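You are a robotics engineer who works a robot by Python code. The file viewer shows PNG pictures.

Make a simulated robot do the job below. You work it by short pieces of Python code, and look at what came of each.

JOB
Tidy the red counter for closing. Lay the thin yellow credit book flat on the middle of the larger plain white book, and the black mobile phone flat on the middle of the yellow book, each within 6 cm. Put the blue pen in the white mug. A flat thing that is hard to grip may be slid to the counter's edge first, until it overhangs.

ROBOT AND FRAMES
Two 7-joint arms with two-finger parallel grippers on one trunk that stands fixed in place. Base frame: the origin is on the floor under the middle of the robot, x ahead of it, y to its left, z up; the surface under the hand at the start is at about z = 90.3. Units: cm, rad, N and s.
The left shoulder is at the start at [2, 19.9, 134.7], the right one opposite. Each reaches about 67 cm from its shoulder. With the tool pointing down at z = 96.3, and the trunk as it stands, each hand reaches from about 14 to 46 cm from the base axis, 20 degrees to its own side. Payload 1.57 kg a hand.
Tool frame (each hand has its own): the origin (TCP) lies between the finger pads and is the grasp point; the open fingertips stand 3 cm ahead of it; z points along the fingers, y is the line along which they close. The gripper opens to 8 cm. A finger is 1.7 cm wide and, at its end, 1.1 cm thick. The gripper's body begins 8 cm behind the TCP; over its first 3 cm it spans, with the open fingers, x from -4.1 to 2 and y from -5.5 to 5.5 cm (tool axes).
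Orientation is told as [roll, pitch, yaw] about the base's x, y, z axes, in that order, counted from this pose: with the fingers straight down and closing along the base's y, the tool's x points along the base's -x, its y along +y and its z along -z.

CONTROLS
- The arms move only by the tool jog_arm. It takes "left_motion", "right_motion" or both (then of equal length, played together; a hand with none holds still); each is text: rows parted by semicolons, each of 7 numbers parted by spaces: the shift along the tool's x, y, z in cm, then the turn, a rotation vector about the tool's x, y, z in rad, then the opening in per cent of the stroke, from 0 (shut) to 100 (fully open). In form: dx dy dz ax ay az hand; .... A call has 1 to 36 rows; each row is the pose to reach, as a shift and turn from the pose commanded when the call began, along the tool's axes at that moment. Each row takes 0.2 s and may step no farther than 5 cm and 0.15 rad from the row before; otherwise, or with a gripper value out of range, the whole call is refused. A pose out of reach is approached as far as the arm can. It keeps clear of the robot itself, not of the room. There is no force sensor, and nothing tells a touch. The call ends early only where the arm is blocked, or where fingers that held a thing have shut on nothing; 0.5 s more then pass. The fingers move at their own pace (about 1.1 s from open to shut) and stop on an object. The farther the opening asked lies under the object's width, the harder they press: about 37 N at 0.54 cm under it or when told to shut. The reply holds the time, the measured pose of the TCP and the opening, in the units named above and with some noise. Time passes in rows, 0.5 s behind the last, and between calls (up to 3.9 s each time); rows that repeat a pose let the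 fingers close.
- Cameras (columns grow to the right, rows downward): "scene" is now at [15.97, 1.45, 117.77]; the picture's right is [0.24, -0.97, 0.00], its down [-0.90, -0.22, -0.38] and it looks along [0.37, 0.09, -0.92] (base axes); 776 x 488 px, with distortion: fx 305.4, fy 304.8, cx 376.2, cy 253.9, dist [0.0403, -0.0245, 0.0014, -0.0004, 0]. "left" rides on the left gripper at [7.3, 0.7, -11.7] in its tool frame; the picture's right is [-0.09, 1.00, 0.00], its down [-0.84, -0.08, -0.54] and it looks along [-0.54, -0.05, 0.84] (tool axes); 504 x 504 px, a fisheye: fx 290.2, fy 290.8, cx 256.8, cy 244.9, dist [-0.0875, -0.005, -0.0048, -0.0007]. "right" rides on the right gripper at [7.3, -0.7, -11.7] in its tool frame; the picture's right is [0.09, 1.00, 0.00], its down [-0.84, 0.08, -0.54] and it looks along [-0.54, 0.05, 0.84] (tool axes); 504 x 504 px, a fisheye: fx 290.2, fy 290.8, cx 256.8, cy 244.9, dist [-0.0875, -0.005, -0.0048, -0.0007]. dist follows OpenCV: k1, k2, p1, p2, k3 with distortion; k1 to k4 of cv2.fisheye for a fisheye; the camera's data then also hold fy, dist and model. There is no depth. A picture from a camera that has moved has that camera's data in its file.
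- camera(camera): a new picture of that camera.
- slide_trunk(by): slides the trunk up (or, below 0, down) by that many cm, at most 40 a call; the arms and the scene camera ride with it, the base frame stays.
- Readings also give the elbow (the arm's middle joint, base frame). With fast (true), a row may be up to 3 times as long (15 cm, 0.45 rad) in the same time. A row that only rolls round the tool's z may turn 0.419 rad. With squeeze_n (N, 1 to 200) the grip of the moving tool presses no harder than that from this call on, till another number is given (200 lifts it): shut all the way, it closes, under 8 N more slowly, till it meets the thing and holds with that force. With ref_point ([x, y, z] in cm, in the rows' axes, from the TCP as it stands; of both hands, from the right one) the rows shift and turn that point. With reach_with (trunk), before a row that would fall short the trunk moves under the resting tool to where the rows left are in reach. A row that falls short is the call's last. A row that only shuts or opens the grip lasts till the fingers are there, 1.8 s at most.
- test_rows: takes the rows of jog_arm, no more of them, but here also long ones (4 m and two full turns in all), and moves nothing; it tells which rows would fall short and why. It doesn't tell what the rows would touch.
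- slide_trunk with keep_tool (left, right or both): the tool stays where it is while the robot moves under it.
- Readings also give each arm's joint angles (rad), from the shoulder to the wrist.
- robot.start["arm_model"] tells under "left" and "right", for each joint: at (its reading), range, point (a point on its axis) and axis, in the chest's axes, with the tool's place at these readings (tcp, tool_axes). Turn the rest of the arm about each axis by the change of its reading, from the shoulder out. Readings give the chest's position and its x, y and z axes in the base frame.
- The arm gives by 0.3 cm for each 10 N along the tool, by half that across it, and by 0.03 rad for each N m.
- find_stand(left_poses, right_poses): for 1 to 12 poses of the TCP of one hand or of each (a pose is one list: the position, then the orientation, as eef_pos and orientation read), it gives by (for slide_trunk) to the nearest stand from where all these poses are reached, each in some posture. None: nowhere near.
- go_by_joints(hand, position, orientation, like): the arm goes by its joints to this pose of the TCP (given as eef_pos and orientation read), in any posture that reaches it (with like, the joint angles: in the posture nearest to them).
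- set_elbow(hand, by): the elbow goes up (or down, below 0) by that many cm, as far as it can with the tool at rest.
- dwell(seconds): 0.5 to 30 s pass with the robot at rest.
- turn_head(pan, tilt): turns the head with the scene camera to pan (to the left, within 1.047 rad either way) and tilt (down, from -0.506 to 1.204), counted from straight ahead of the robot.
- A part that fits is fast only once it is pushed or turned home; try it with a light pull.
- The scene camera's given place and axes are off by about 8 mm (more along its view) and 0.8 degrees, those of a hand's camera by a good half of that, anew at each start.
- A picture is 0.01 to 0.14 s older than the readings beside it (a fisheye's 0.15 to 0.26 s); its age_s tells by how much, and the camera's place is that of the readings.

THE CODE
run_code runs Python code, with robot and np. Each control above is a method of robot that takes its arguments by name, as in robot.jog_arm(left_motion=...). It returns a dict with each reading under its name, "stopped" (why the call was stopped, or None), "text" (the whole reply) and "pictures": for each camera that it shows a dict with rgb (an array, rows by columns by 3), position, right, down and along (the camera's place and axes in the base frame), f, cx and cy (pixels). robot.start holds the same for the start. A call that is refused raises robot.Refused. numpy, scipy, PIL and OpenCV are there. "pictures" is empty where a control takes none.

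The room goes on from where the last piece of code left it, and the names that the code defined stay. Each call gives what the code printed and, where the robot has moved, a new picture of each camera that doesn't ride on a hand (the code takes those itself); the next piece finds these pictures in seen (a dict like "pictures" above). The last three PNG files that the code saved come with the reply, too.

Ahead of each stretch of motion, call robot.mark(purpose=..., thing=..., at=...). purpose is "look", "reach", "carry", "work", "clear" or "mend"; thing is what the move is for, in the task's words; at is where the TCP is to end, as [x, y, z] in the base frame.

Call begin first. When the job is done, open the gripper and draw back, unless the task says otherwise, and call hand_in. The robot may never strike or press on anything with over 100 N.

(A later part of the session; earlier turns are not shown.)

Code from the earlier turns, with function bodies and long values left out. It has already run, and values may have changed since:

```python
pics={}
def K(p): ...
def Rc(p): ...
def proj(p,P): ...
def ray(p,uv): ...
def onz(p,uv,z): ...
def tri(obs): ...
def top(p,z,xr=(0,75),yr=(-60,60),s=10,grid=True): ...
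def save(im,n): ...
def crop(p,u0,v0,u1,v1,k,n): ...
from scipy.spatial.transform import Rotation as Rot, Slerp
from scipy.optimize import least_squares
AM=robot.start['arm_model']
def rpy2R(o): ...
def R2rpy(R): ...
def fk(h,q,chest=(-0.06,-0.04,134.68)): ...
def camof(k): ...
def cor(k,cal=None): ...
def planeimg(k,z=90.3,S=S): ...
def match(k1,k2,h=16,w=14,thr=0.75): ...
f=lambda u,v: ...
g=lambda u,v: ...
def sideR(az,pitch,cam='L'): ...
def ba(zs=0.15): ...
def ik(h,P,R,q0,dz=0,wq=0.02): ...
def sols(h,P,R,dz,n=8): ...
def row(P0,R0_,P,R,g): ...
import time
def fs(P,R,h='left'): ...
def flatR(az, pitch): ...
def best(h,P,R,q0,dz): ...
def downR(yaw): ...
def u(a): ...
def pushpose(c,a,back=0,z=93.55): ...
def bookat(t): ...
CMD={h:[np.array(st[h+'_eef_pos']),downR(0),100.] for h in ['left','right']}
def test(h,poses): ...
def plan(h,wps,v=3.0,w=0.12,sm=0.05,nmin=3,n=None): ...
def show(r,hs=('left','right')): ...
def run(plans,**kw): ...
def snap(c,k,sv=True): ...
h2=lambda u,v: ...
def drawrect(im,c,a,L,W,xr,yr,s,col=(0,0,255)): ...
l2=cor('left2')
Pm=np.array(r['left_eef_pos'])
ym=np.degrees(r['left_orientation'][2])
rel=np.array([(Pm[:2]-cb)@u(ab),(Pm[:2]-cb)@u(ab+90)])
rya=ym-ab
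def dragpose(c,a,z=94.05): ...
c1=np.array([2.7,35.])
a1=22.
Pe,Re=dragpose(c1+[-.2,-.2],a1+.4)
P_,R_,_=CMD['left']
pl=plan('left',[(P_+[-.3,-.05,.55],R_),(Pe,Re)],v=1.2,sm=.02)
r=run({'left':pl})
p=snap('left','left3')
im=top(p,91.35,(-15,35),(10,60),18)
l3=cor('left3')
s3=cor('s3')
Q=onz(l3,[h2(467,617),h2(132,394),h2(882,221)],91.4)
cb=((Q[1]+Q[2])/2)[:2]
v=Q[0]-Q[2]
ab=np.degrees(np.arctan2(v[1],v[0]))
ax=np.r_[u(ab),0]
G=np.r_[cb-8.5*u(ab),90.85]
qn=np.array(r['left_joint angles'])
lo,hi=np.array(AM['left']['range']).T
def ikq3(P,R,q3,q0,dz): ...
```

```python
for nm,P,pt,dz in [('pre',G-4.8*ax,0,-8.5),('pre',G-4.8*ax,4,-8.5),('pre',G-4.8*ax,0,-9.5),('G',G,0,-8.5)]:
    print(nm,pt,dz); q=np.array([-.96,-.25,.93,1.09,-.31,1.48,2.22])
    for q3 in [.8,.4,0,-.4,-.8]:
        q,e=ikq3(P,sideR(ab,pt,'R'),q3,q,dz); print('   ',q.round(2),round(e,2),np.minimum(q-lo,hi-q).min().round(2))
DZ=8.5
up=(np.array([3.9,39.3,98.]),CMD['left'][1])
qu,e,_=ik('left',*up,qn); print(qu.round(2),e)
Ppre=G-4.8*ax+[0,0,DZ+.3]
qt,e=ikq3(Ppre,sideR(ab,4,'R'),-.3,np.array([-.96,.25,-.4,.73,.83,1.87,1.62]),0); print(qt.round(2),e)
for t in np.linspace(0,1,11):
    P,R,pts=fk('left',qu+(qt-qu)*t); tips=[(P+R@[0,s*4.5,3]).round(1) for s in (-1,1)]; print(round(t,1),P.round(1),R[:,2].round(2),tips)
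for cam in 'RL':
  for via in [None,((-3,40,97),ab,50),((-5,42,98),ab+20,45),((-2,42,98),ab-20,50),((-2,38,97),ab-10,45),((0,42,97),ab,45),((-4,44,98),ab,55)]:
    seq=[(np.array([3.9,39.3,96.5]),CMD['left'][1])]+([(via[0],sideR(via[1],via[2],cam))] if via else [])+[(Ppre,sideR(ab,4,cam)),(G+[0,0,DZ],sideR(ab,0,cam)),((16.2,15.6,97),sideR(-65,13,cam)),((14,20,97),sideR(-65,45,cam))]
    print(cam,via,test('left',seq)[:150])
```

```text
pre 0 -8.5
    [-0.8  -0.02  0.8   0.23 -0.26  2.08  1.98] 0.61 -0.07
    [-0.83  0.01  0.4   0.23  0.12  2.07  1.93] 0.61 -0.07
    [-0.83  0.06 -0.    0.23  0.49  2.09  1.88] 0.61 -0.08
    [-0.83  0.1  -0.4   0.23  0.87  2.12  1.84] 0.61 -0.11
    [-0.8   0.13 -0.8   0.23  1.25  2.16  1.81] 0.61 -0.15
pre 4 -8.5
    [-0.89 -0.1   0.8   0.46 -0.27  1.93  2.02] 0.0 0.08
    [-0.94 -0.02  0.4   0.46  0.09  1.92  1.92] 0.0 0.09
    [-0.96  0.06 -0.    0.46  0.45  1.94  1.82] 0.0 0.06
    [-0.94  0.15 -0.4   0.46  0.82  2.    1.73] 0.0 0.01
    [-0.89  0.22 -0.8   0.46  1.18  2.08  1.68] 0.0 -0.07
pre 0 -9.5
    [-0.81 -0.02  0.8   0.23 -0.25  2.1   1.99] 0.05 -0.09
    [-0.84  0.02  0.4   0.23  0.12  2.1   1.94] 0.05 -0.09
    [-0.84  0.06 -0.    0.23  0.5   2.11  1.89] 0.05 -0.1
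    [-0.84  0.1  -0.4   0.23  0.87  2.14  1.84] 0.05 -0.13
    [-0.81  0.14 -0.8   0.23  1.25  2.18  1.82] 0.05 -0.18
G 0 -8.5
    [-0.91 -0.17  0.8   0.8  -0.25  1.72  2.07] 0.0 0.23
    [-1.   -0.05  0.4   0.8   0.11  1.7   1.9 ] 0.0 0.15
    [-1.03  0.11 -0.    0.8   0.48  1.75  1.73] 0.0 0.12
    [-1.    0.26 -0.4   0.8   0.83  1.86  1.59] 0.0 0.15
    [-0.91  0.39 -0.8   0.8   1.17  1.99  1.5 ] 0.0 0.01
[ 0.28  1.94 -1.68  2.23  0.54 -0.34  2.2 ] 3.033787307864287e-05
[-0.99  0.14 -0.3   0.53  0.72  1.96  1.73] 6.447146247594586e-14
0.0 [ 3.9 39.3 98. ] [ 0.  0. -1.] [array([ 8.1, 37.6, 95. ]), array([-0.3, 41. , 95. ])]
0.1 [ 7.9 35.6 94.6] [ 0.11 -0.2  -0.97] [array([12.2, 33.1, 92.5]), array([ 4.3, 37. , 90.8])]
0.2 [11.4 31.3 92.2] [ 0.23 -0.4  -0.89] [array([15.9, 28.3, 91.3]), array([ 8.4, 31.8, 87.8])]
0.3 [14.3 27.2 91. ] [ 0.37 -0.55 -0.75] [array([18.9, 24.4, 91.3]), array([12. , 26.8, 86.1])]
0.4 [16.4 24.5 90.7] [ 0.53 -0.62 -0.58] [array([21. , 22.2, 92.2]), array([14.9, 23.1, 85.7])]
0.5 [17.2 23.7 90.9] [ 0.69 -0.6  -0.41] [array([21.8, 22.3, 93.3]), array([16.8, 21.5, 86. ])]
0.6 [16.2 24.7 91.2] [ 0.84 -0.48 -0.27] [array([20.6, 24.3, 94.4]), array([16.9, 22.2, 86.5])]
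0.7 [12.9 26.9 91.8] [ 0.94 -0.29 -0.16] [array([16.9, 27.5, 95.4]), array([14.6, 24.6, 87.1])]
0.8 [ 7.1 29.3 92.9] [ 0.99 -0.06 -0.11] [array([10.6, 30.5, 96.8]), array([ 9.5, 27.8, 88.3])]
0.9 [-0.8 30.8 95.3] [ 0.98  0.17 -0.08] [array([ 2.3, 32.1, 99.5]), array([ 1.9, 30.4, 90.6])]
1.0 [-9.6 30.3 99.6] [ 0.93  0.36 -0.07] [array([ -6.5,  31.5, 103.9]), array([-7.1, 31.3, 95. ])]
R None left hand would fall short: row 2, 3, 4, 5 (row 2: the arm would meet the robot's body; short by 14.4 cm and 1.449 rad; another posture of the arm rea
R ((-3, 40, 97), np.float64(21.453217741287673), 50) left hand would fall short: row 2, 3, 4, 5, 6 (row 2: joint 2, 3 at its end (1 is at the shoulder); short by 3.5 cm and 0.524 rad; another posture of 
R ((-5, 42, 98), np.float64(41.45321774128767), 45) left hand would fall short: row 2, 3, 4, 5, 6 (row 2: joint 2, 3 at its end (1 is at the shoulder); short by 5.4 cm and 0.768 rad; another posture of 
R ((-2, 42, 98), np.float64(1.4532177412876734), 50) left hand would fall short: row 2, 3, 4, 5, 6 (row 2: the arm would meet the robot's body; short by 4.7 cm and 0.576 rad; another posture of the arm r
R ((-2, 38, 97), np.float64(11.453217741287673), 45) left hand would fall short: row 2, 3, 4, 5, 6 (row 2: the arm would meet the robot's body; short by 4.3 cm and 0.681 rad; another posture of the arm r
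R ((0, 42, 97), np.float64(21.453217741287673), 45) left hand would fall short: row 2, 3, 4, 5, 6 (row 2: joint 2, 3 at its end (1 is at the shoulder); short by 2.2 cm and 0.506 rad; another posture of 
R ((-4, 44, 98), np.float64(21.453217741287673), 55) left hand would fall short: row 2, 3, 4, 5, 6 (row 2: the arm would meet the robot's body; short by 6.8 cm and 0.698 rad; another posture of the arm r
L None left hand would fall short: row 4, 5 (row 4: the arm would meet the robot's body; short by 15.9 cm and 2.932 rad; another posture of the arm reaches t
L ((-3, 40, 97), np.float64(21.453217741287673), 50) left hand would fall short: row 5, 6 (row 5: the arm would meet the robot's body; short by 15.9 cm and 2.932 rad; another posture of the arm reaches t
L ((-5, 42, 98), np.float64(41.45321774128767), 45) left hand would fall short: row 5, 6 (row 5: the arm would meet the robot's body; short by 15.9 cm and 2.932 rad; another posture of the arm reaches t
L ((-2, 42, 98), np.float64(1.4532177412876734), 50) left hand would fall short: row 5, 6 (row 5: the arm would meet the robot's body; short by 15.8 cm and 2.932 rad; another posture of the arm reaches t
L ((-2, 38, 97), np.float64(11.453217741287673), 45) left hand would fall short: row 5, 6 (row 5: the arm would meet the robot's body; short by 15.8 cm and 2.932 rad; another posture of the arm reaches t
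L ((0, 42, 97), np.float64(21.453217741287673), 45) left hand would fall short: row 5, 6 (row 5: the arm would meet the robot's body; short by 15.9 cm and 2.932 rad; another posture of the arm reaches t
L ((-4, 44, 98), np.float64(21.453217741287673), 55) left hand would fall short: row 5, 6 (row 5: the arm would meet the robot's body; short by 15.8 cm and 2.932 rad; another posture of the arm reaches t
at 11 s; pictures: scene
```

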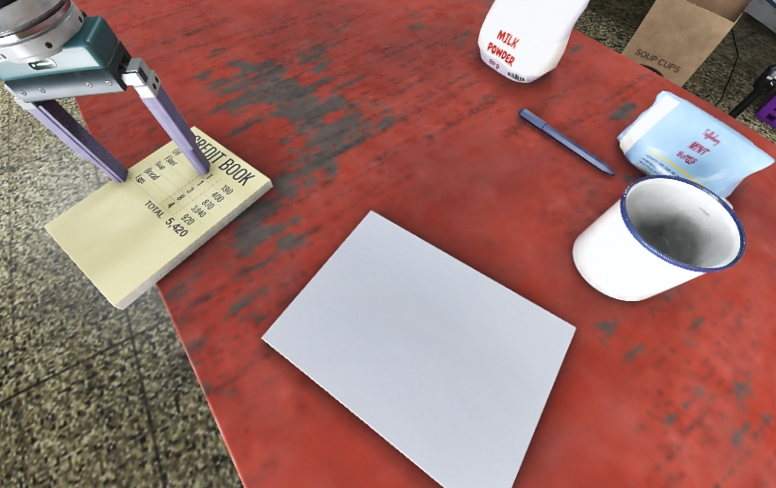

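```python
import re
def short(t): return 'OK' if t.startswith('every') else re.sub(r'left hand would fall short: |right hand would fall short: |\(1 is at the shoulder\)','',t)[:95]
def wp(W,az,pt,cam): R=sideR(az,pt,cam); return (np.array(W)+21*R[:,2],R)
UP=(np.array([3.9,39.3,96.5]),CMD['left'][1])
t=time.time()
print('to grip, R')
for W,az,pt in [((-12,45,114),-30,50),((-12,45,114),0,50),((-15,45,113),20,45),((-15,42,113),40,45),((-18,40,110),-10,35),((-18,40,110),20,35),((-20,38,116),20,65),((-20,38,116),50,65),((-20,32,116),40,70),((-8,52,112),-60,45),((-15,45,117),20,80),((-15,45,117),70,80)]:
    v_=wp(W,az,pt,'R'); print(W,az,pt,v_[0].round(1),short(test('left',[UP,v_,(Ppre,sideR(ab,4,'R')),(G+[0,0,DZ],sideR(ab,0,'R'))])))
print('carry, L',time.time()-t)
for W,az,pt in [((-15,40,102),-22,5),((-18,38,102),0,5),((-20,36,102),-20,5),((-10,42,102),-10,5),((-10,42,102),-40,5),((-10,30,101),10,3),((-5,35,101),0,3),((-2,28,101),0,3),((-20,42,103),-40,5)]:
    v_=wp(W,az,pt,'L'); print(W,az,pt,v_[0].round(1),short(test('left',[UP,(Ppre,sideR(ab,4)),(G+[0,0,DZ],sideR(ab,0)),v_,((16.2,15.6,97),sideR(-65,13)),((14,20,97),sideR(-65,45))])))
```

```text
to grip, R
(-12, 45, 114) -30 50 [-0.3 38.3 97.9] OK
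(-12, 45, 114) 0 50 [ 1.5 45.  97.9] row 2, 3, 4 (row 2: the arm would meet the robot's body; short by 4.1 cm and 0.524 rad; another
(-15, 45, 113) 20 45 [-1.  50.1 98.2] row 2, 3, 4 (row 2: the arm would meet the robot's body; short by 8.8 cm and 0.785 rad; another
(-15, 42, 113) 40 45 [-3.6 51.5 98.2] row 2, 3, 4 (row 2: the arm would meet the robot's body; short by 11.2 cm and 1.012 rad; anothe
(-18, 40, 110) -10 35 [-1.1 37.  98. ] row 2, 3, 4 (row 2: the arm would meet the robot's body; short by 4.3 cm and 0.733 rad; another
(-18, 40, 110) 20 35 [-1.8 45.9 98. ] row 2, 3, 4 (row 2: the arm would meet the robot's body; short by 6.9 cm and 0.942 rad; another
(-20, 38, 116) 20 65 [-11.7  41.   97. ] row 2, 3, 4 (row 2: the arm would meet the robot's body; short by 11.5 cm and 0.628 rad; anothe
(-20, 38, 116) 50 65 [-14.3  44.8  97. ] row 2, 3, 4 (row 2: the arm would meet the robot's body; short by 14.6 cm and 1.03 rad; another
(-20, 32, 116) 40 70 [-14.5  36.6  96.3] row 2, 3, 4 (row 2: joint 2, 3 at its end ; short by 11.5 cm and 0.716 rad; another posture of 
(-8, 52, 112) -60 45 [-0.6 39.1 97.2] row 3, 4 (row 3: joint 2, 3 at its end ; short by 10.7 cm and 1.344 rad; another posture of the
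(-15, 45, 117) 20 80 [-11.6  46.2  96.3] row 2, 3, 4 (row 2: the arm would meet the robot's body; short by 9.8 cm and 0.436 rad; another
(-15, 45, 117) 70 80 [-13.8  48.4  96.3] row 2, 3, 4 (row 2: the arm would meet the robot's body; short by 12.6 cm and 1.03 rad; another
carry, L 5.305821180343628
(-15, 40, 102) -22 5 [  4.4  32.2 100.2] row 5, 6 (row 5: the arm would meet the robot's body; short by 10.2 cm and 2.827 rad; another p
(-18, 38, 102) 0 5 [  2.9  38.  100.2] row 5, 6 (row 5: the arm would meet the robot's body; short by 14.1 cm and 2.862 rad; another p
(-20, 36, 102) -20 5 [ -0.3  28.8 100.2] row 5, 6 (row 5: the arm would meet the robot's body; short by 10.5 cm and 2.758 rad; another p
(-10, 42, 102) -10 5 [ 10.6  38.4 100.2] row 5, 6 (row 5: the arm would meet the robot's body; short by 12.5 cm and 2.897 rad; another p
(-10, 42, 102) -40 5 [  6.   28.6 100.2] row 4, 5, 6 (row 4: joint 4 at its end ; short by 7.5 cm and 3.473 rad; another posture of the 
(-10, 30, 101) 10 3 [10.7 33.6 99.9] row 5, 6 (row 5: the arm would meet the robot's body; short by 11.2 cm and 3.019 rad; another p
(-5, 35, 101) 0 3 [16.  35.  99.9] row 5, 6 (row 5: the arm would meet the robot's body; short by 11.0 cm and 2.985 rad; another p
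(-2, 28, 101) 0 3 [19.  28.  99.9] row 5, 6 (row 5: the arm would meet the robot's body; short by 7.6 cm and 3.107 rad; another po
(-20, 42, 103) -40 5 [ -4.   28.6 101.2] row 4 (row 4: joint 1, 4 at its end ; short by 2.7 cm and 3.508 rad; another posture of the arm
at 11 s; pictures: scene
```

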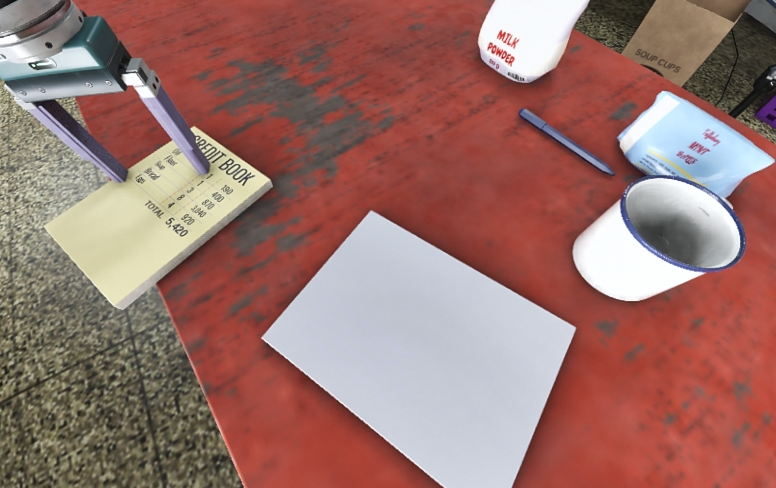

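```python
def rows_(h,poses):
    P0,Rr,_=CMD[h]; prev=np.zeros(3); o=[]
    for p in poses:
        rv=Rot.from_matrix(Rr.T@p[1]).as_rotvec(); n=np.linalg.norm(rv)
        if n>1e-6:
            alt=rv*(1-2*np.pi/n)
            if np.linalg.norm(alt-prev)<np.linalg.norm(rv-prev): rv=alt
        prev=rv
        o.append(' '.join('%.4f'%x for x in np.r_[Rr.T@(np.array(p[0])-P0),rv])+' %.1f'%(p[2] if len(p)>2 else CMD[h][2]))
    return ';'.join(o)
def test(h,poses): return robot.test_rows(**{h+'_motion':rows_(h,poses)})['text']
def run(plans,**kw):
    r=robot.jog_arm(**{h+'_motion':rows_(h,pl) for h,pl in plans.items()},**kw)
    for h,pl in plans.items(): CMD[h]=[np.array(pl[-1][0]),pl[-1][1],pl[-1][2]]
    show(r,list(plans)); return r
DZ=9.
Ppre=G-4.8*ax+[0,0,DZ+.3]
UP=(np.array([3.95,39.35,97.]),CMD['left'][1])
tail=[(G+[0,0,DZ],sideR(ab,0,'R')),wp((-15,38,102),-22,5,'R'),((16.2,15.6,97),sideR(-65,13,'R')),((14,20,97),sideR(-65,45,'R'))]
PL={}
for i,vias in enumerate([[((-.3,38.3,99),-30,50)],[((2,38,99),-30,55),((-4,34,99.5),-10,25)],[((3,38,99),-40,55),((-3,34,99.5),-15,25)],[((3,38,99),-30,45)],[((1,36,99),-25,35)],[((2,37,99),-35,40)]]):
    pl=plan('left',[UP]+[(p_,sideR(az,pt,'R')) for p_,az,pt in vias]+[(Ppre,sideR(ab,5,'R'))],v=2,sm=.04); PL[i]=pl
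    print(i,len(pl),short(test('left',pl+tail)), 'min tip z',[round(min((p_[0]+p_[1]@[0,s*4.5,3])[2] for s in(-1,1)),1) for p_ in pl[::2]])
```

```text
0 19 row 5, 6, 7, 8, 9, 10, 11, 12, 13, 14, 15, 16, 17, 18, 19, 20, 21, 22 (row 5: the arm would mee min tip z [np.float64(91.8), np.float64(93.7), np.float64(93.7), np.float64(93.7), np.float64(93.8), np.float64(93.9), np.float64(94.2), np.float64(94.6), np.float64(95.1), np.float64(95.4)]
1 19 OK min tip z [np.float64(91.8), np.float64(93.8), np.float64(93.8), np.float64(93.9), np.float64(93.9), np.float64(93.9), np.float64(94.2), np.float64(94.6), np.float64(95.1), np.float64(95.4)]
2 21 row 5, 6, 7, 8, 9, 10, 11, 12, 13, 14, 15, 16 (row 5: the arm would meet the robot's body; shor min tip z [np.float64(91.7), np.float64(93.7), np.float64(93.8), np.float64(93.8), np.float64(93.9), np.float64(93.9), np.float64(94.0), np.float64(94.3), np.float64(94.7), np.float64(95.1), np.float64(95.4)]
3 19 OK min tip z [np.float64(91.8), np.float64(93.7), np.float64(93.6), np.float64(93.5), np.float64(93.7), np.float64(93.9), np.float64(94.2), np.float64(94.6), np.float64(95.1), np.float64(95.4)]
4 19 row 5, 6, 7, 8, 9, 10, 11, 12, 13, 14, 15, 16, 17, 18, 19, 20, 21, 22 (row 5: the arm would mee min tip z [np.float64(91.8), np.float64(93.7), np.float64(93.4), np.float64(93.2), np.float64(93.4), np.float64(93.7), np.float64(94.1), np.float64(94.5), np.float64(95.1), np.float64(95.4)]
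5 21 OK min tip z [np.float64(91.7), np.float64(93.7), np.float64(93.5), np.float64(93.4), np.float64(93.4), np.float64(93.7), np.float64(93.9), np.float64(94.3), np.float64(94.6), np.float64(95.1), np.float64(95.4)]
at 11 s; pictures: scene
```

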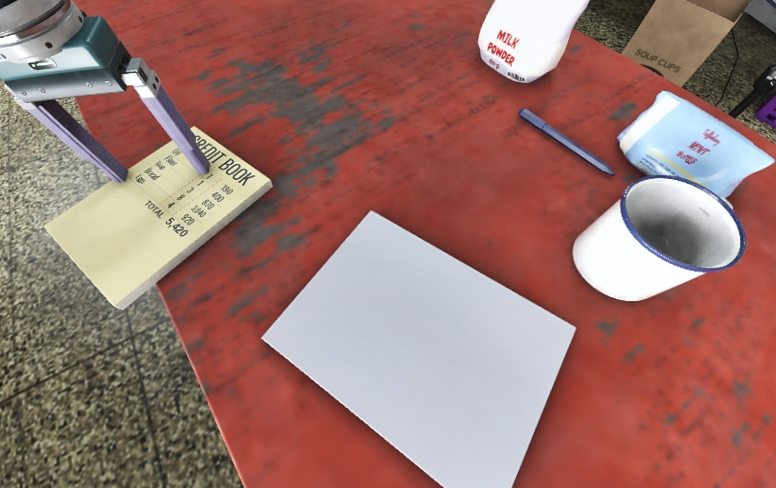

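```python
UP=(np.array([3.95,39.35,97.5]),CMD['left'][1])
PL={}
for vx,vy in [(3,38),(6,38),(6,41),(3,41),(9,40)]:
  o=[]
  for az,pt in [(-15,45),(-25,45),(-35,45),(-45,45)]:
    pl=plan('left',[UP,((vx,vy,100.5),sideR(az,pt,'R')),(Ppre+[0,0,.5],sideR(ab,5,'R'))],v=2.2,sm=.04); PL[vx,vy,az]=pl
    o.append(short(test('left',pl+tail))[:12])
  print(vx,vy,o)
```

```text
3 38 ['row 5, 6, 7,', 'row 10, 11, ', 'row 5, 6, 7,', 'row 5, 6, 7,']
6 38 ['row 5, 6, 7,', 'row 5, 6, 7,', 'row 5, 6, 7,', 'row 5, 6, 7,']
6 41 ['row 5, 6, 7,', 'row 5, 6, 7,', 'row 5, 6, 7,', 'row 6, 7, 8,']
3 41 ['row 4, 10, 1', 'row 5, 6, 7,', 'row 5, 6, 7,', 'row 5, 6, 7,']
9 40 ['row 6, 7, 8,', 'row 5, 6, 7,', 'row 12, 13, ', 'row 13, 14, ']
at 11 s; pictures: scene
```

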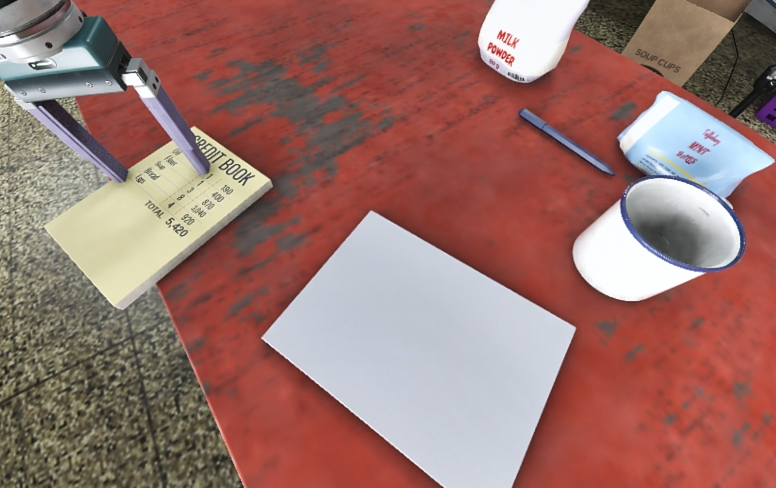

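```python
for vx,vy in [(0,38),(3,38),(3,35),(6,38),(0,41)]:
  o=[]
  for az,pt in [(-5,45),(-15,45),(-25,45),(-35,45),(-45,45)]:
    pl=plan('left',[((vx,vy,96.5),sideR(az,pt,'R')),(Ppre,sideR(ab,5,'R'))],v=2.2,sm=.06); PL[vx,vy,az]=pl
    o.append(short(test('left',pl+tail))[:12])
  print(vx,vy,o)
```

```text
0 38 ['row 4, 5, 6,', 'row 4, 5, 6,', 'OK', 'OK', 'OK']
3 38 ['row 4, 5, 6,', 'row 4, 5, 6,', 'OK', 'OK', 'OK']
3 35 ['row 4, 5, 6,', 'row 4, 5, 6,', 'row 4, 5, 6,', 'OK', 'OK']
6 38 ['row 5, 6, 7,', 'row 5, 6, 7,', 'OK', 'OK', 'OK']
0 41 ['row 4, 5, 6,', 'OK', 'OK', 'OK', 'OK']
at 11 s; pictures: scene
```

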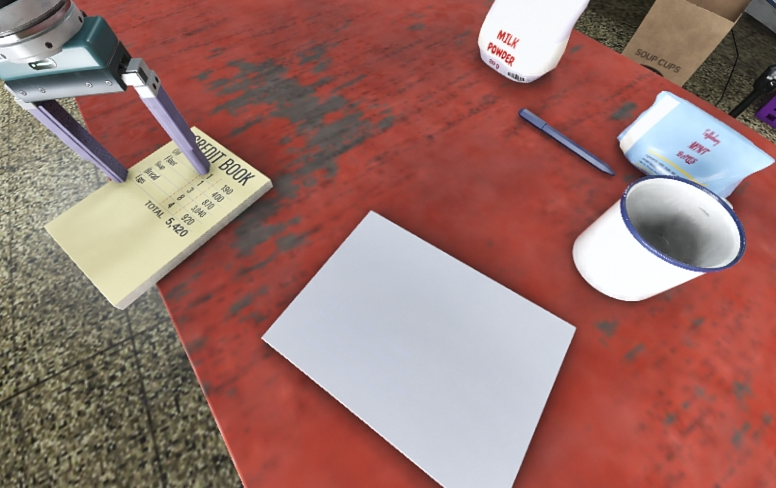

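```python
def trunk(by,**kw):
    r=robot.slide_trunk(by=by,**kw)
    for h in CMD:
        if kw.get('keep_tool') not in (h,'both'): CMD[h][0]=CMD[h][0]+[0,0,by]
    show(r); return r
robot.mark(purpose="clear",thing="yellow credit book",at=[3.7,39.0,98.05])
r=trunk(4)
pl=plan('left',[((1.5,39,100.5),sideR(-36,45,'R')),(Ppre+[0,0,4],sideR(ab,5,'R'))],v=2.2,sm=.08)
print(len(pl),test('left',pl+[(np.array(p_[0])+[0,0,4],p_[1]) for p_ in tail]))
```

```text
t 12.5 stopped None chest [0.02, 0.04, 138.82]
left [3.72, 39.09, 98.14] cmd [ 3.69 38.97 98.05] rot err 0.004 w 8.02 q [0.44, 1.775, -1.869, 2.101, 0.412, -0.374, 2.299] elbow [0.32, 43.88, 140.5]
right [34.27, -5.95, 123.97] cmd [ 34.38  -5.94 124.06] rot err 0.002 w 7.98 q [1.517, 0.326, -1.246, 1.604, 1.527, -1.88, 1.262] elbow [25.57, -24.91, 138.29]
19 every row is in reach
at 12 s; pictures: scene
```

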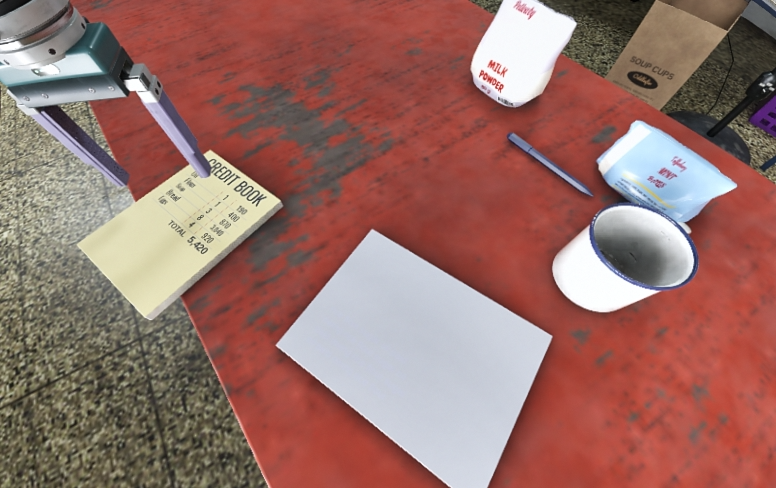

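```python
pics['s4']=seen['scene']
robot.mark(purpose="reach",thing="yellow credit book",at=[float(x) for x in G])
pl=plan('left',[((1.5,39,100.5),sideR(-36,45,'R'),75),(Ppre+[0,0,4],sideR(ab,5,'R'),65)],v=2.2,sm=.08)
r=run({'left':pl})
p=snap('left','left4')
print(test('left',[(np.array(p_[0])+[0,0,4],p_[1]) for p_ in tail]))
im=top(p,91.4,(-15,35),(10,60),18); drawrect(im,cb,ab,19,14,(-15,35),(10,60),18); save(im,'t.png')
```

```text
t 19.4 stopped None chest [0.02, 0.04, 138.83]
left [-9.56, 30.34, 104.25] cmd [ -9.55  30.32 104.15] rot err 0.006 w 5.35 q [-1.005, 0.283, -0.712, 0.675, 1.068, 2.012, 1.583] elbow [-16.46, 24.97, 124.32]
every row is in reach
at 19 s; pictures: scene, left4.png, t.png
```

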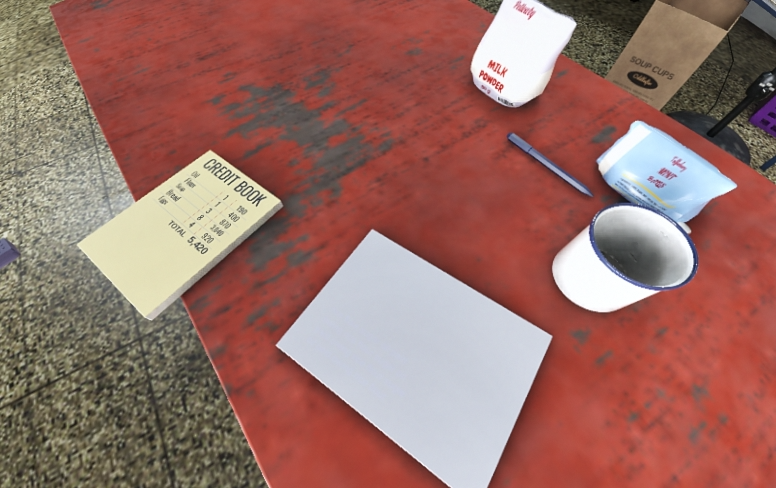

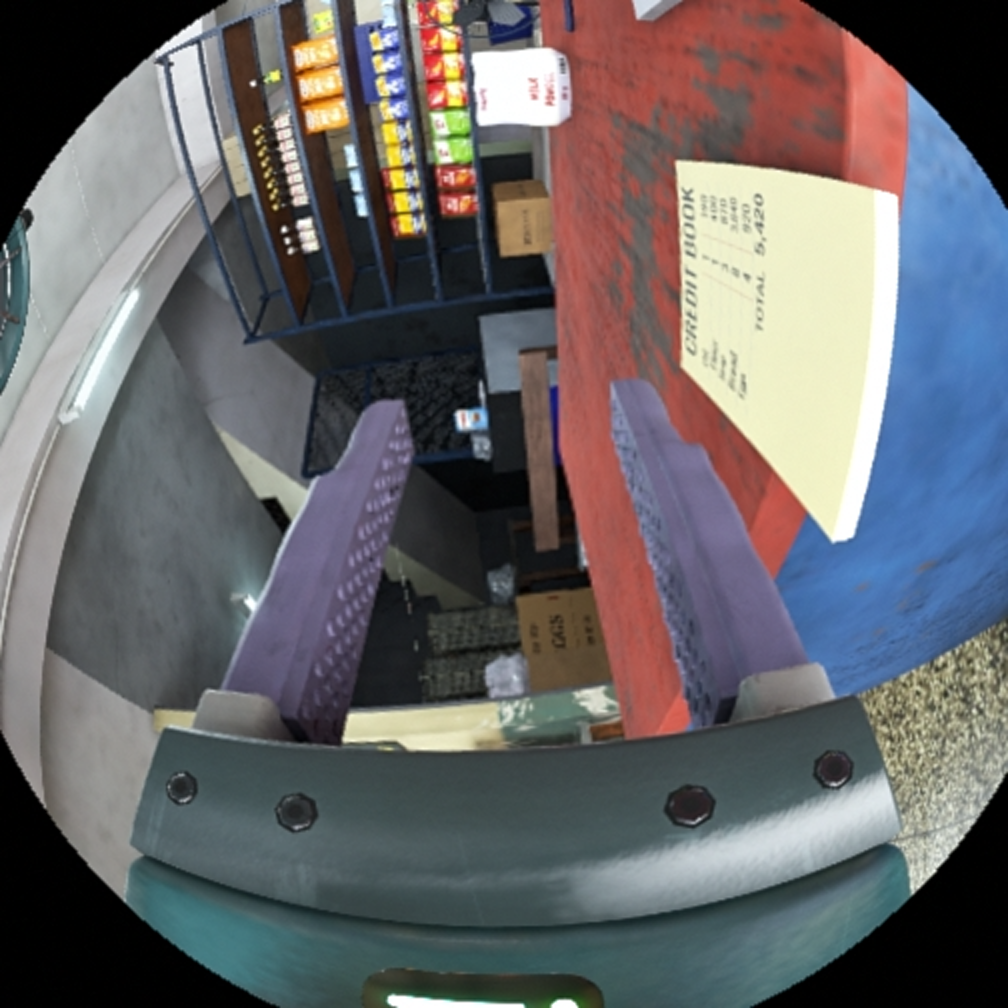

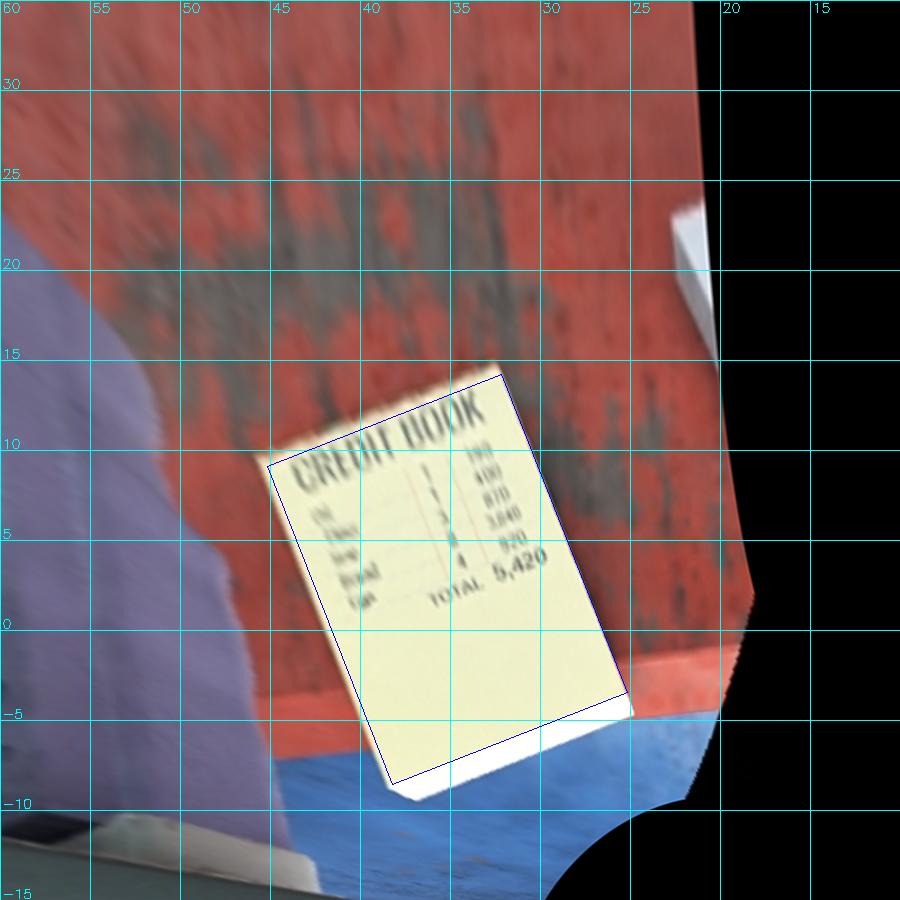

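```python
r=trunk(-13)
p=snap('left','left5'); l4=cor('left4')
crop(pics['left5'],170,0,350,380,3,'c.png')
Pm=np.array(r['left_eef_pos'])
cs=[cb+i*9.5*u(ab)+j*7*u(ab+90) for i,j in [(-1,-1),(-1,1)]]
print([(((proj(p,[np.r_[c,z] for z in (91.4,90.2)])+.5)-[170,0])*3-.5).round(0).tolist() for c in cs])
```

```text
t 21.6 stopped None chest [-0.03, -0.08, 125.63]
left [-9.61, 30.44, 91.27] cmd [-9.55 30.32 91.15] rot err 0.006 w 5.35 q [-1.012, 0.29, -0.712, 0.689, 1.066, 2.009, 1.578] elbow [-16.73, 25.1, 111.69]
right [34.37, -5.84, 110.97] cmd [ 34.38  -5.94 111.06] rot err 0.002 w 7.98 q [1.52, 0.325, -1.244, 1.602, 1.531, -1.883, 1.262] elbow [25.72, -25.46, 125.4]
[[[189.0, 246.0], [261.0, 239.0]], [[266.0, 890.0], [317.0, 883.0]]]
at 22 s; pictures: scene, left5.png, c.png
```

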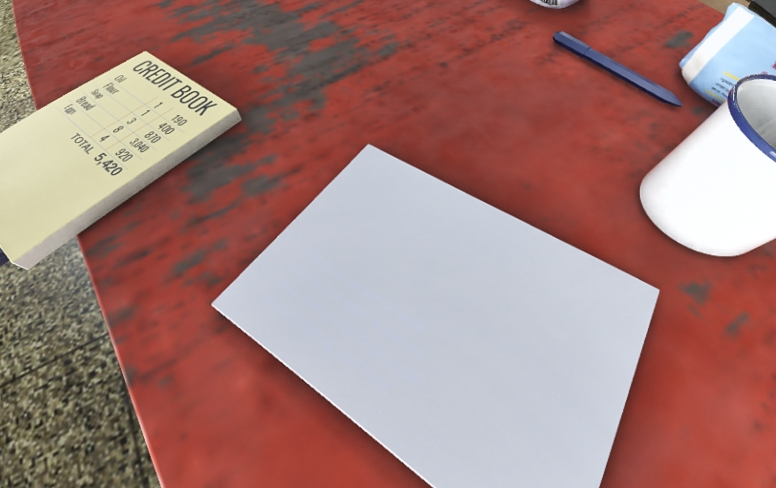

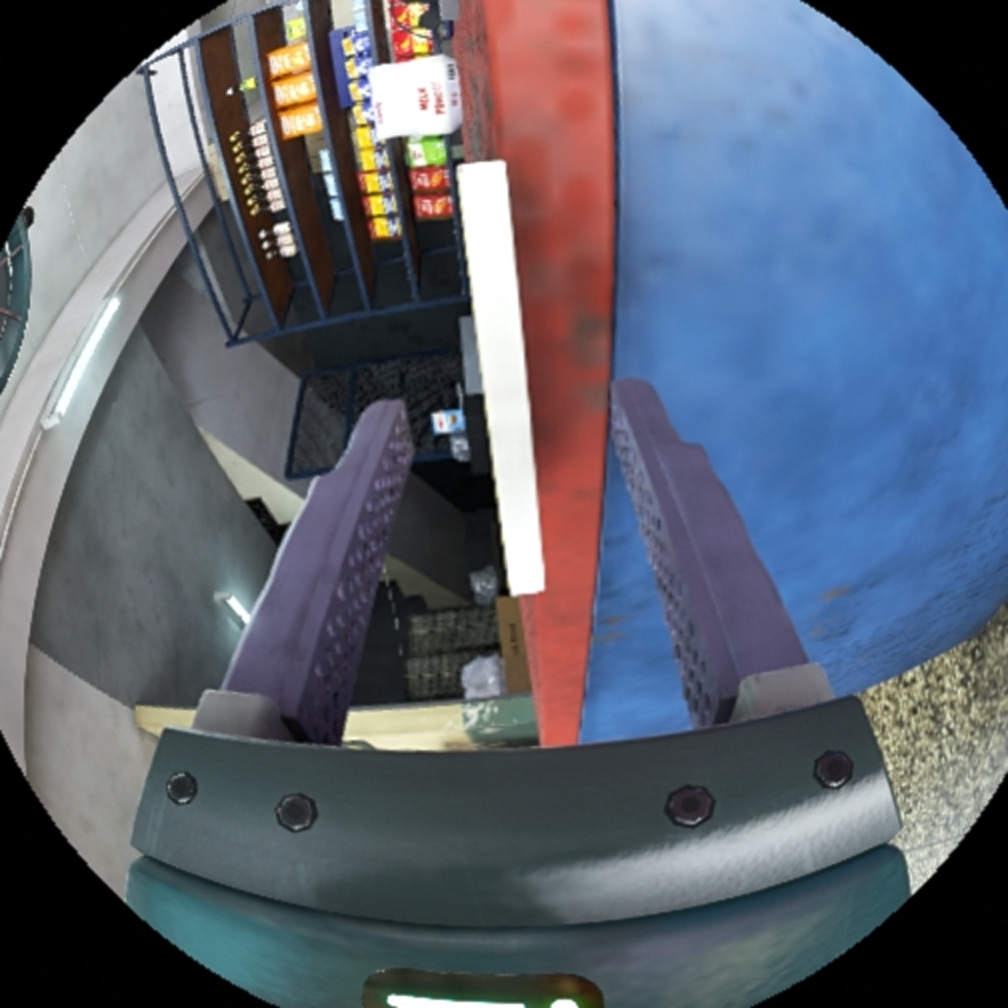

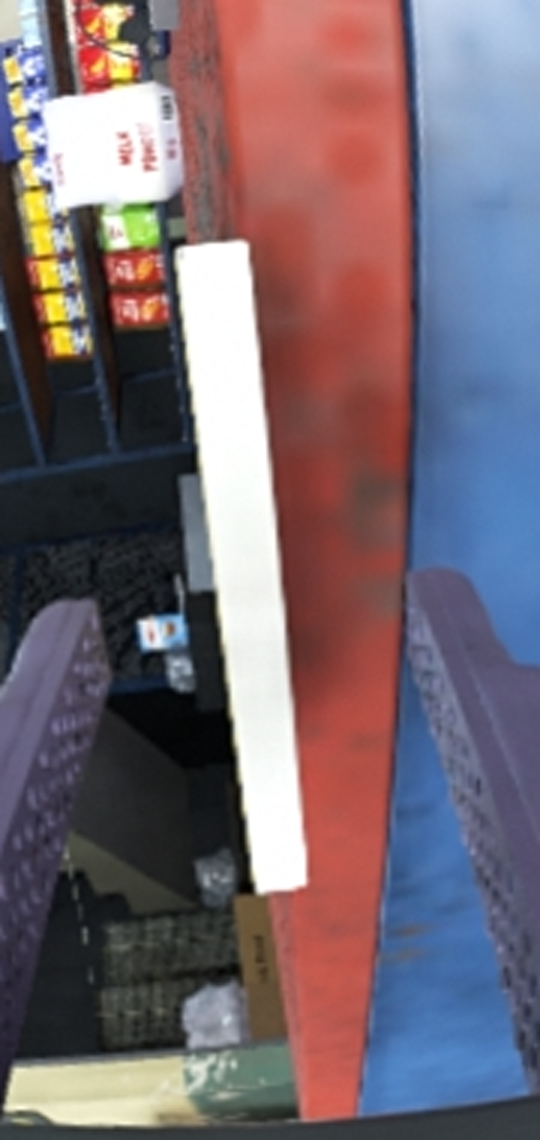

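```python
G[2]=90.9
pl=plan('left',[(G,sideR(ab,0.5,'R'),45)],v=1.4)
pl+=[(G,sideR(ab,0.5,'R'),0.)]
print(len(pl),test('left',pl))
r=run({'left':pl})
p=snap('left','left6')
```

```text
6 every row is in reach
t 23.8 stopped None chest [-0.03, -0.08, 125.63]
left [-5.05, 32.2, 91.03] cmd [-5.09 32.07 90.9 ] rot err 0.004 w 1.17 q [-0.988, 0.387, -0.672, 0.888, 1.061, 1.932, 1.48] elbow [-15.98, 27.34, 111.27]
at 24 s; pictures: scene, left6.png
```

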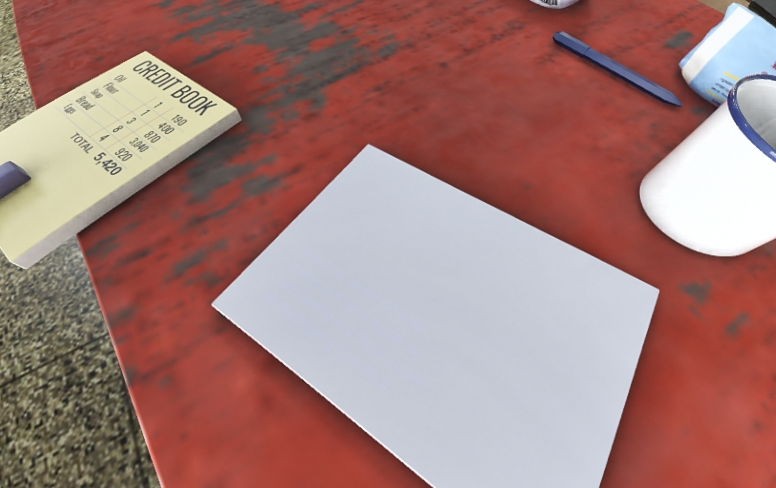

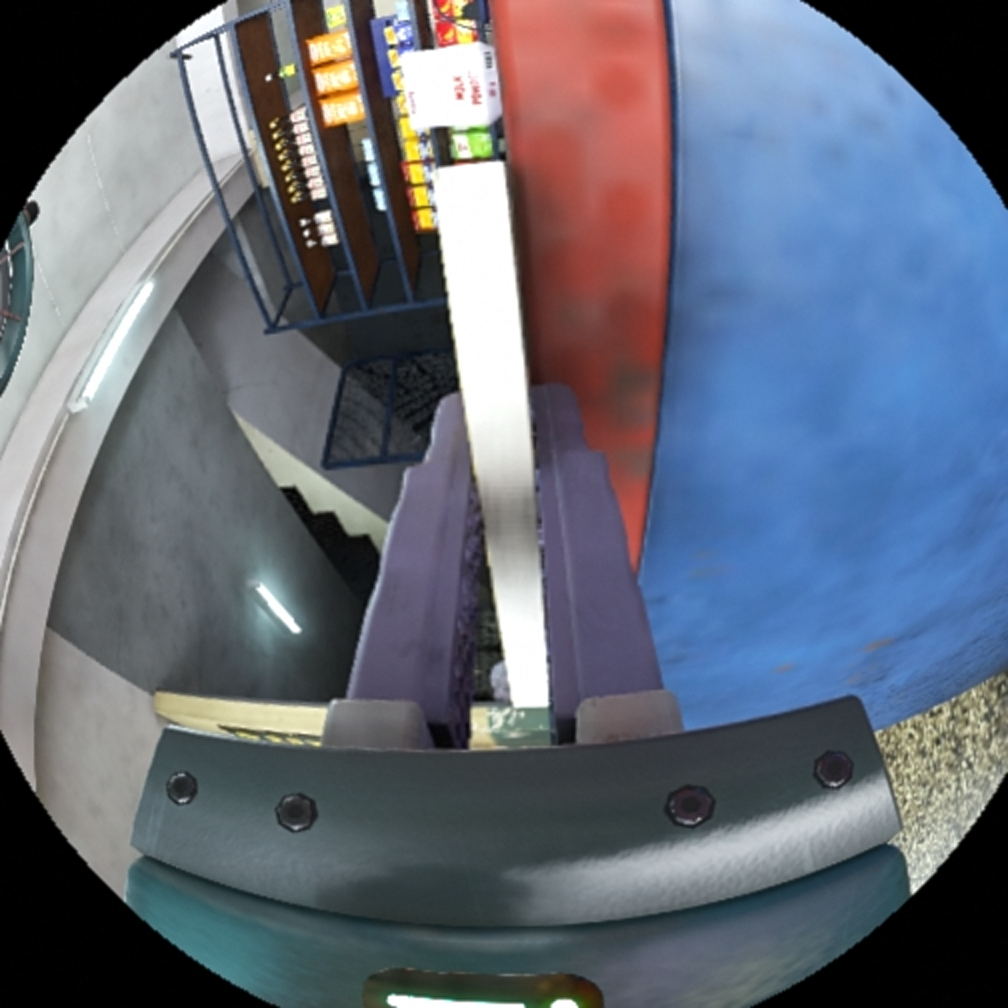

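```python
pics['s5']=seen['scene']
robot.mark(purpose="carry",thing="yellow credit book",at=[15.5,16.9,96.4])
r=trunk(9)
p=snap('left','left7'); snap('scene','s6',False)
crop(pics['left4'],305,0,355,25,16,'c.png')
s5=cor('s5');s4=cor('s4');s1=cor('s1');s0=cor('s0');l0=cor('left0');r0=cor('right0')
print(tri([(s5,(368.5,144)),(s4,(372,229.5)),(s1,(371.5,209.5))]),tri([(s5,(211.5,304)),(s4,(276,345.5)),(s1,(262.5,336.5))]),tri([(s5,(659,290)),(s4,(552,337.5)),(s1,(575.5,326))]))
print('white', tri([(s0,(404.5,214)),(l0,(89.5,137)),(r0,(326,116)),(s5,(659,290))]),
tri([(s0,(177,254)),(l0,(196,52)),(r0,(443.5,98.5)),(s5,(368.5,144))]),
tri([(s0,(452,392)),(l0,(55,78)),(r0,(288.5,17))]))
```

```text
t 25.5 stopped None chest [0.13, -0.09, 134.61]
left [-5.19, 32.09, 99.83] cmd [-5.09 32.07 99.9 ] rot err 0.002 w 1.17 q [-0.981, 0.387, -0.688, 0.88, 1.073, 1.939, 1.484] elbow [-15.69, 27.43, 120.25]
right [34.42, -6.06, 119.86] cmd [ 34.38  -5.94 120.06] rot err 0.002 w 7.98 q [1.52, 0.328, -1.25, 1.604, 1.532, -1.876, 1.26] elbow [25.78, -25.13, 134.41]
(array([21.8 , 22.56, 91.39]), [0.01, 0.03, 0.02]) (array([ 6.95, 15.74, 91.36]), [0.02, 0.03, 0.01]) (array([30.81,  2.75, 91.47]), [0.02, 0.07, 0.07])
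white (array([30.97,  2.79, 91.26]), [0.03, 0.06, 0.04, 0.06]) (array([21.86, 22.84, 91.2 ]), [0.04, 0.02, 0.12, 0.1]) (array([16.08, -4.04, 91.04]), [0.09, 0.12, 0.08])
at 25 s; pictures: scene, left7.png, c.png
```

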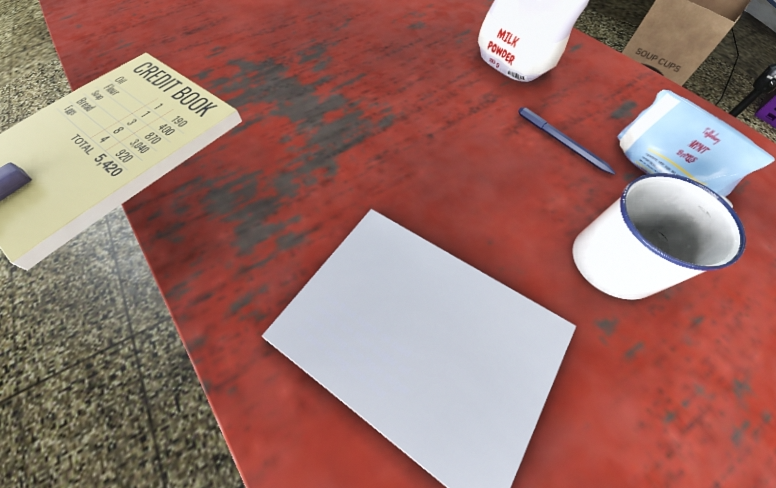

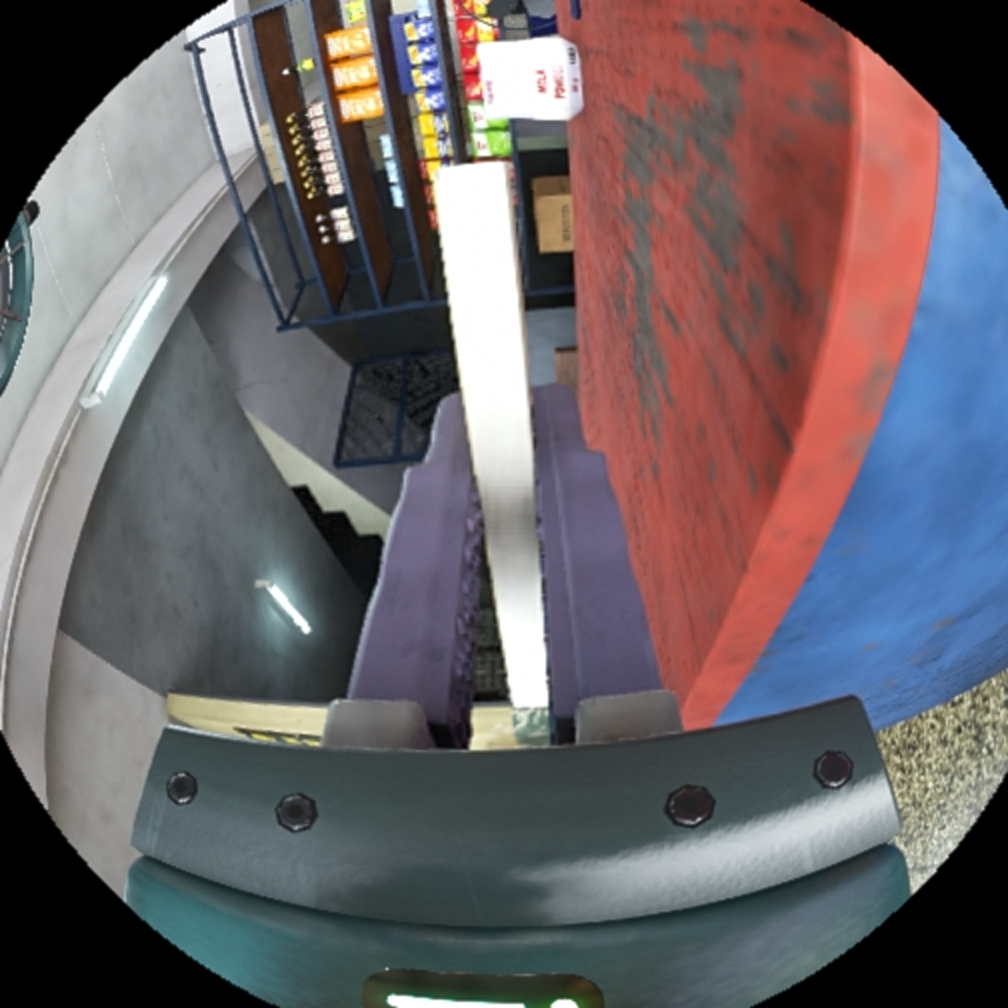

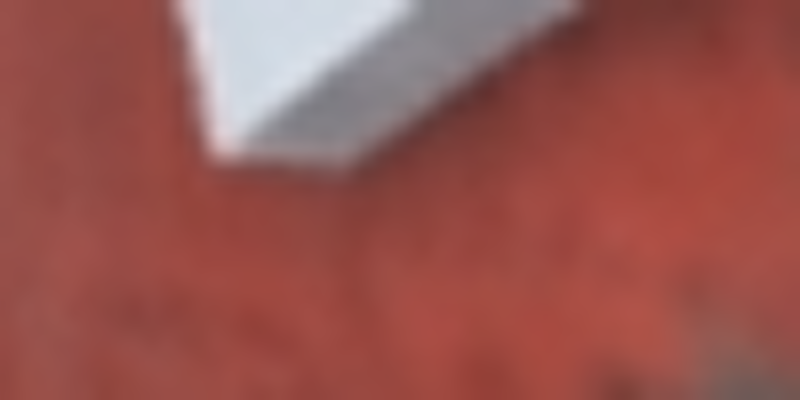

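```python
l4=cor('left4'); d=ray(l4,[((212+.5)/16-.5+305,(163+.5)/16-.5),((345+.5)/16-.5+305,(172+.5)/16-.5)])
print([(l4['position']+x*(21.83-l4['position'][0])/x[0]).round(2) for x in d])
WC=np.array([18.93,9.33]); AW=-65.6; ZW=91.55
F=np.r_[WC+9.8*u(AW),ZW+.15]; R14=sideR(AW,14,'R'); Ppl=F-18*R14[:,2]-.6*R14[:,1]; print(Ppl,R14[:,1])
pl=plan('left',[((4.5,29,100.3),sideR(-22,5,'R')),(Ppl+[-.6,1.0,2.5],sideR(AW+3,12,'R')),(Ppl,R14)],v=1.7,w=.1,sm=.05)
t_=test('left',pl+[((14,20,97),sideR(-65,45,'R'))]); print(len(pl),t_)
if t_.startswith('every'):
    r=run({'left':pl}); p=snap('left','left8'); ps=snap('scene','s7',False)
```

```text
[array([21.83, 22.72, 91.77]), array([21.83, 22.66, 90.56])]
[15.82338449 16.17849589 96.63677156] [-0.09993901  0.22031432 -0.97029573]
21 every row is in reach
t 30.1 stopped None chest [0.13, -0.08, 134.6]
left [15.89, 16.3, 96.83] cmd [15.82 16.18 96.64] rot err 0.003 w 1.17 q [-0.264, 1.112, -0.979, 1.564, 0.122, 0.838, 1.791] elbow [0.22, 40.35, 122.25]
at 30 s; pictures: scene, left8.png
```

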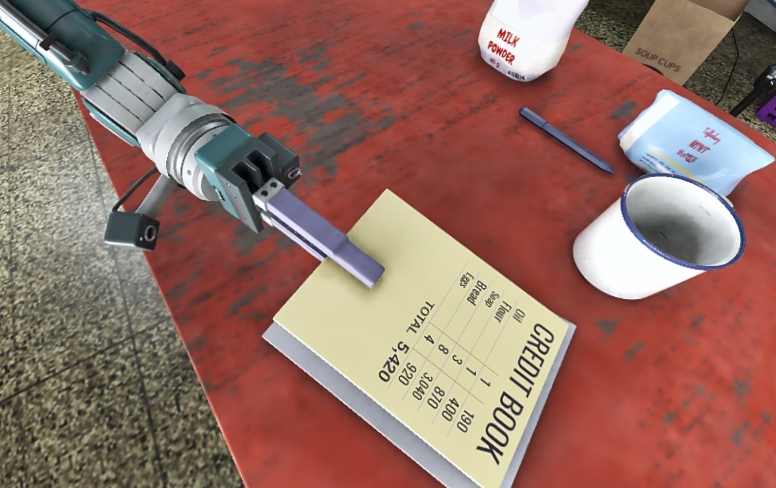

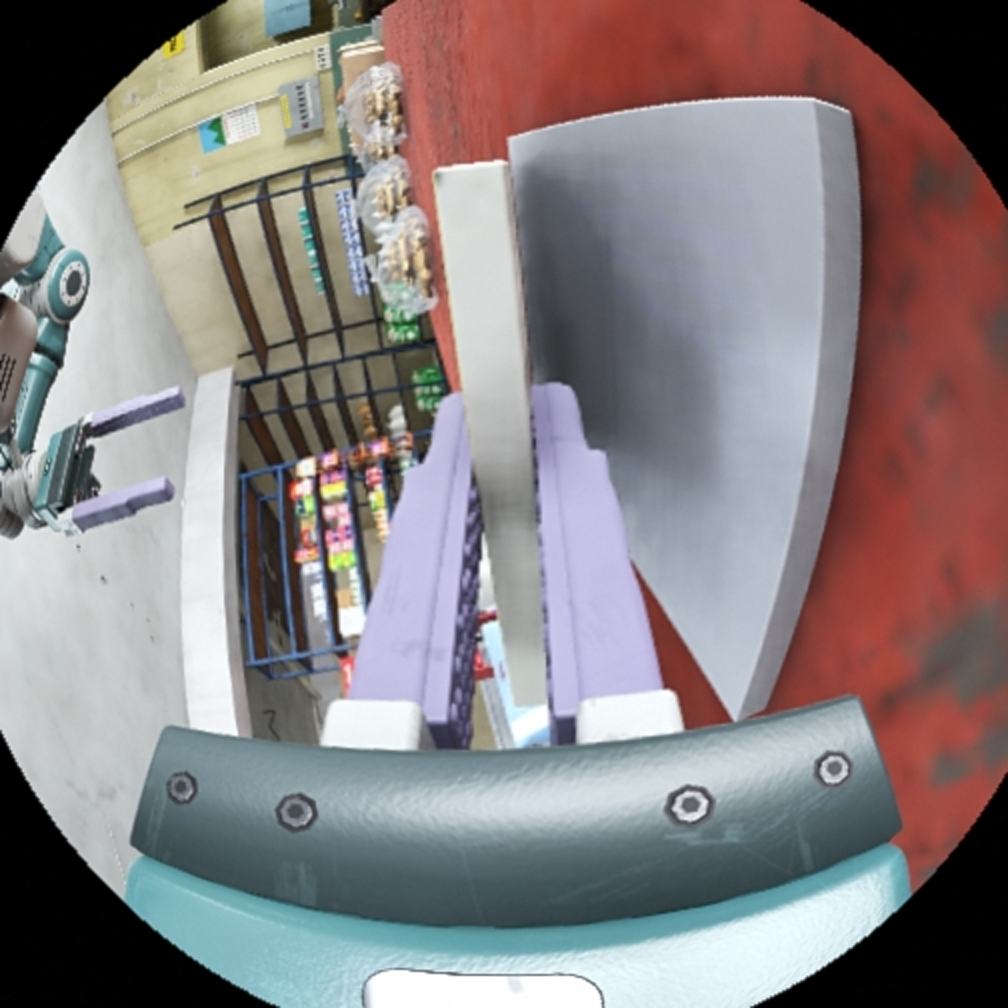

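```python
uw=np.r_[u(AW),0]; F0=np.r_[F[:2],ZW]
def relpose(th,Tz,d,w):
    R=sideR(AW,th,'R'); Nz=Tz+max(d,0)*np.sin(np.radians(th)); b=np.arcsin((Nz-ZW)/19)
    N=F0-19*np.cos(b)*uw; T=N+d*np.cos(np.radians(th))*uw; T[2]=Tz
    ph=np.radians(th)-b
    print(th,'book %.1f deg, opening needed %.1f of %.1f'%(np.degrees(b),1.2/np.cos(ph)+max(d,0)*np.tan(ph),w))
    return T-3*R[:,2]-w/2*R[:,1],R,w/8*100
way=[relpose(24,93.4,3.9,4.6),relpose(36,92.85,3.6,5.2),relpose(44,92.75,1.9,5.2),relpose(48,92.7,0,5.2),relpose(50,92.8,-1.6,5.2),relpose(54,95.5,-5.5,5.2)]
first=(CMD['left'][0],CMD['left'][1],40.)
keep=list(CMD['left']); CMD['left']=list(first)
pl=[first]+plan('left',way,v=.9,w=.075,sm=.03); CMD['left']=keep
t_=test('left',pl); print(len(pl),t_,pl[-1][0])
if t_.startswith('every'):
    robot.mark(purpose="clear",thing="yellow credit book",at=[float(x) for x in pl[-1][0]])
    r=run({'left':pl}); p=snap('left','left9'); ps=snap('scene','s8',False)
    im=top(ps,92.65,(0,40),(-10,30),20); drawrect(im,WC,AW,19,14,(0,40),(-10,30),20); save(im,'t.png')
```

```text
24 book 10.4 deg, opening needed 2.2 of 4.6
36 book 10.4 deg, opening needed 3.1 of 5.2
44 book 7.6 deg, opening needed 2.9 of 5.2
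48 book 3.5 deg, opening needed 1.7 of 5.2
50 book 3.8 deg, opening needed 1.7 of 5.2
54 book 12.0 deg, opening needed 1.6 of 5.2
16 every row is in reach [14.10593033 19.96460256 99.45529264]
t 34.0 stopped None chest [0.13, -0.08, 134.6]
left [14.23, 20.07, 99.54] cmd [14.11 19.96 99.46] rot err 0.004 w 5.18 q [-0.068, 1.639, -1.145, 2.356, 0.244, -0.164, 1.902] elbow [2.89, 43.71, 133.78]
at 34 s; pictures: scene, left9.png, t.png
```

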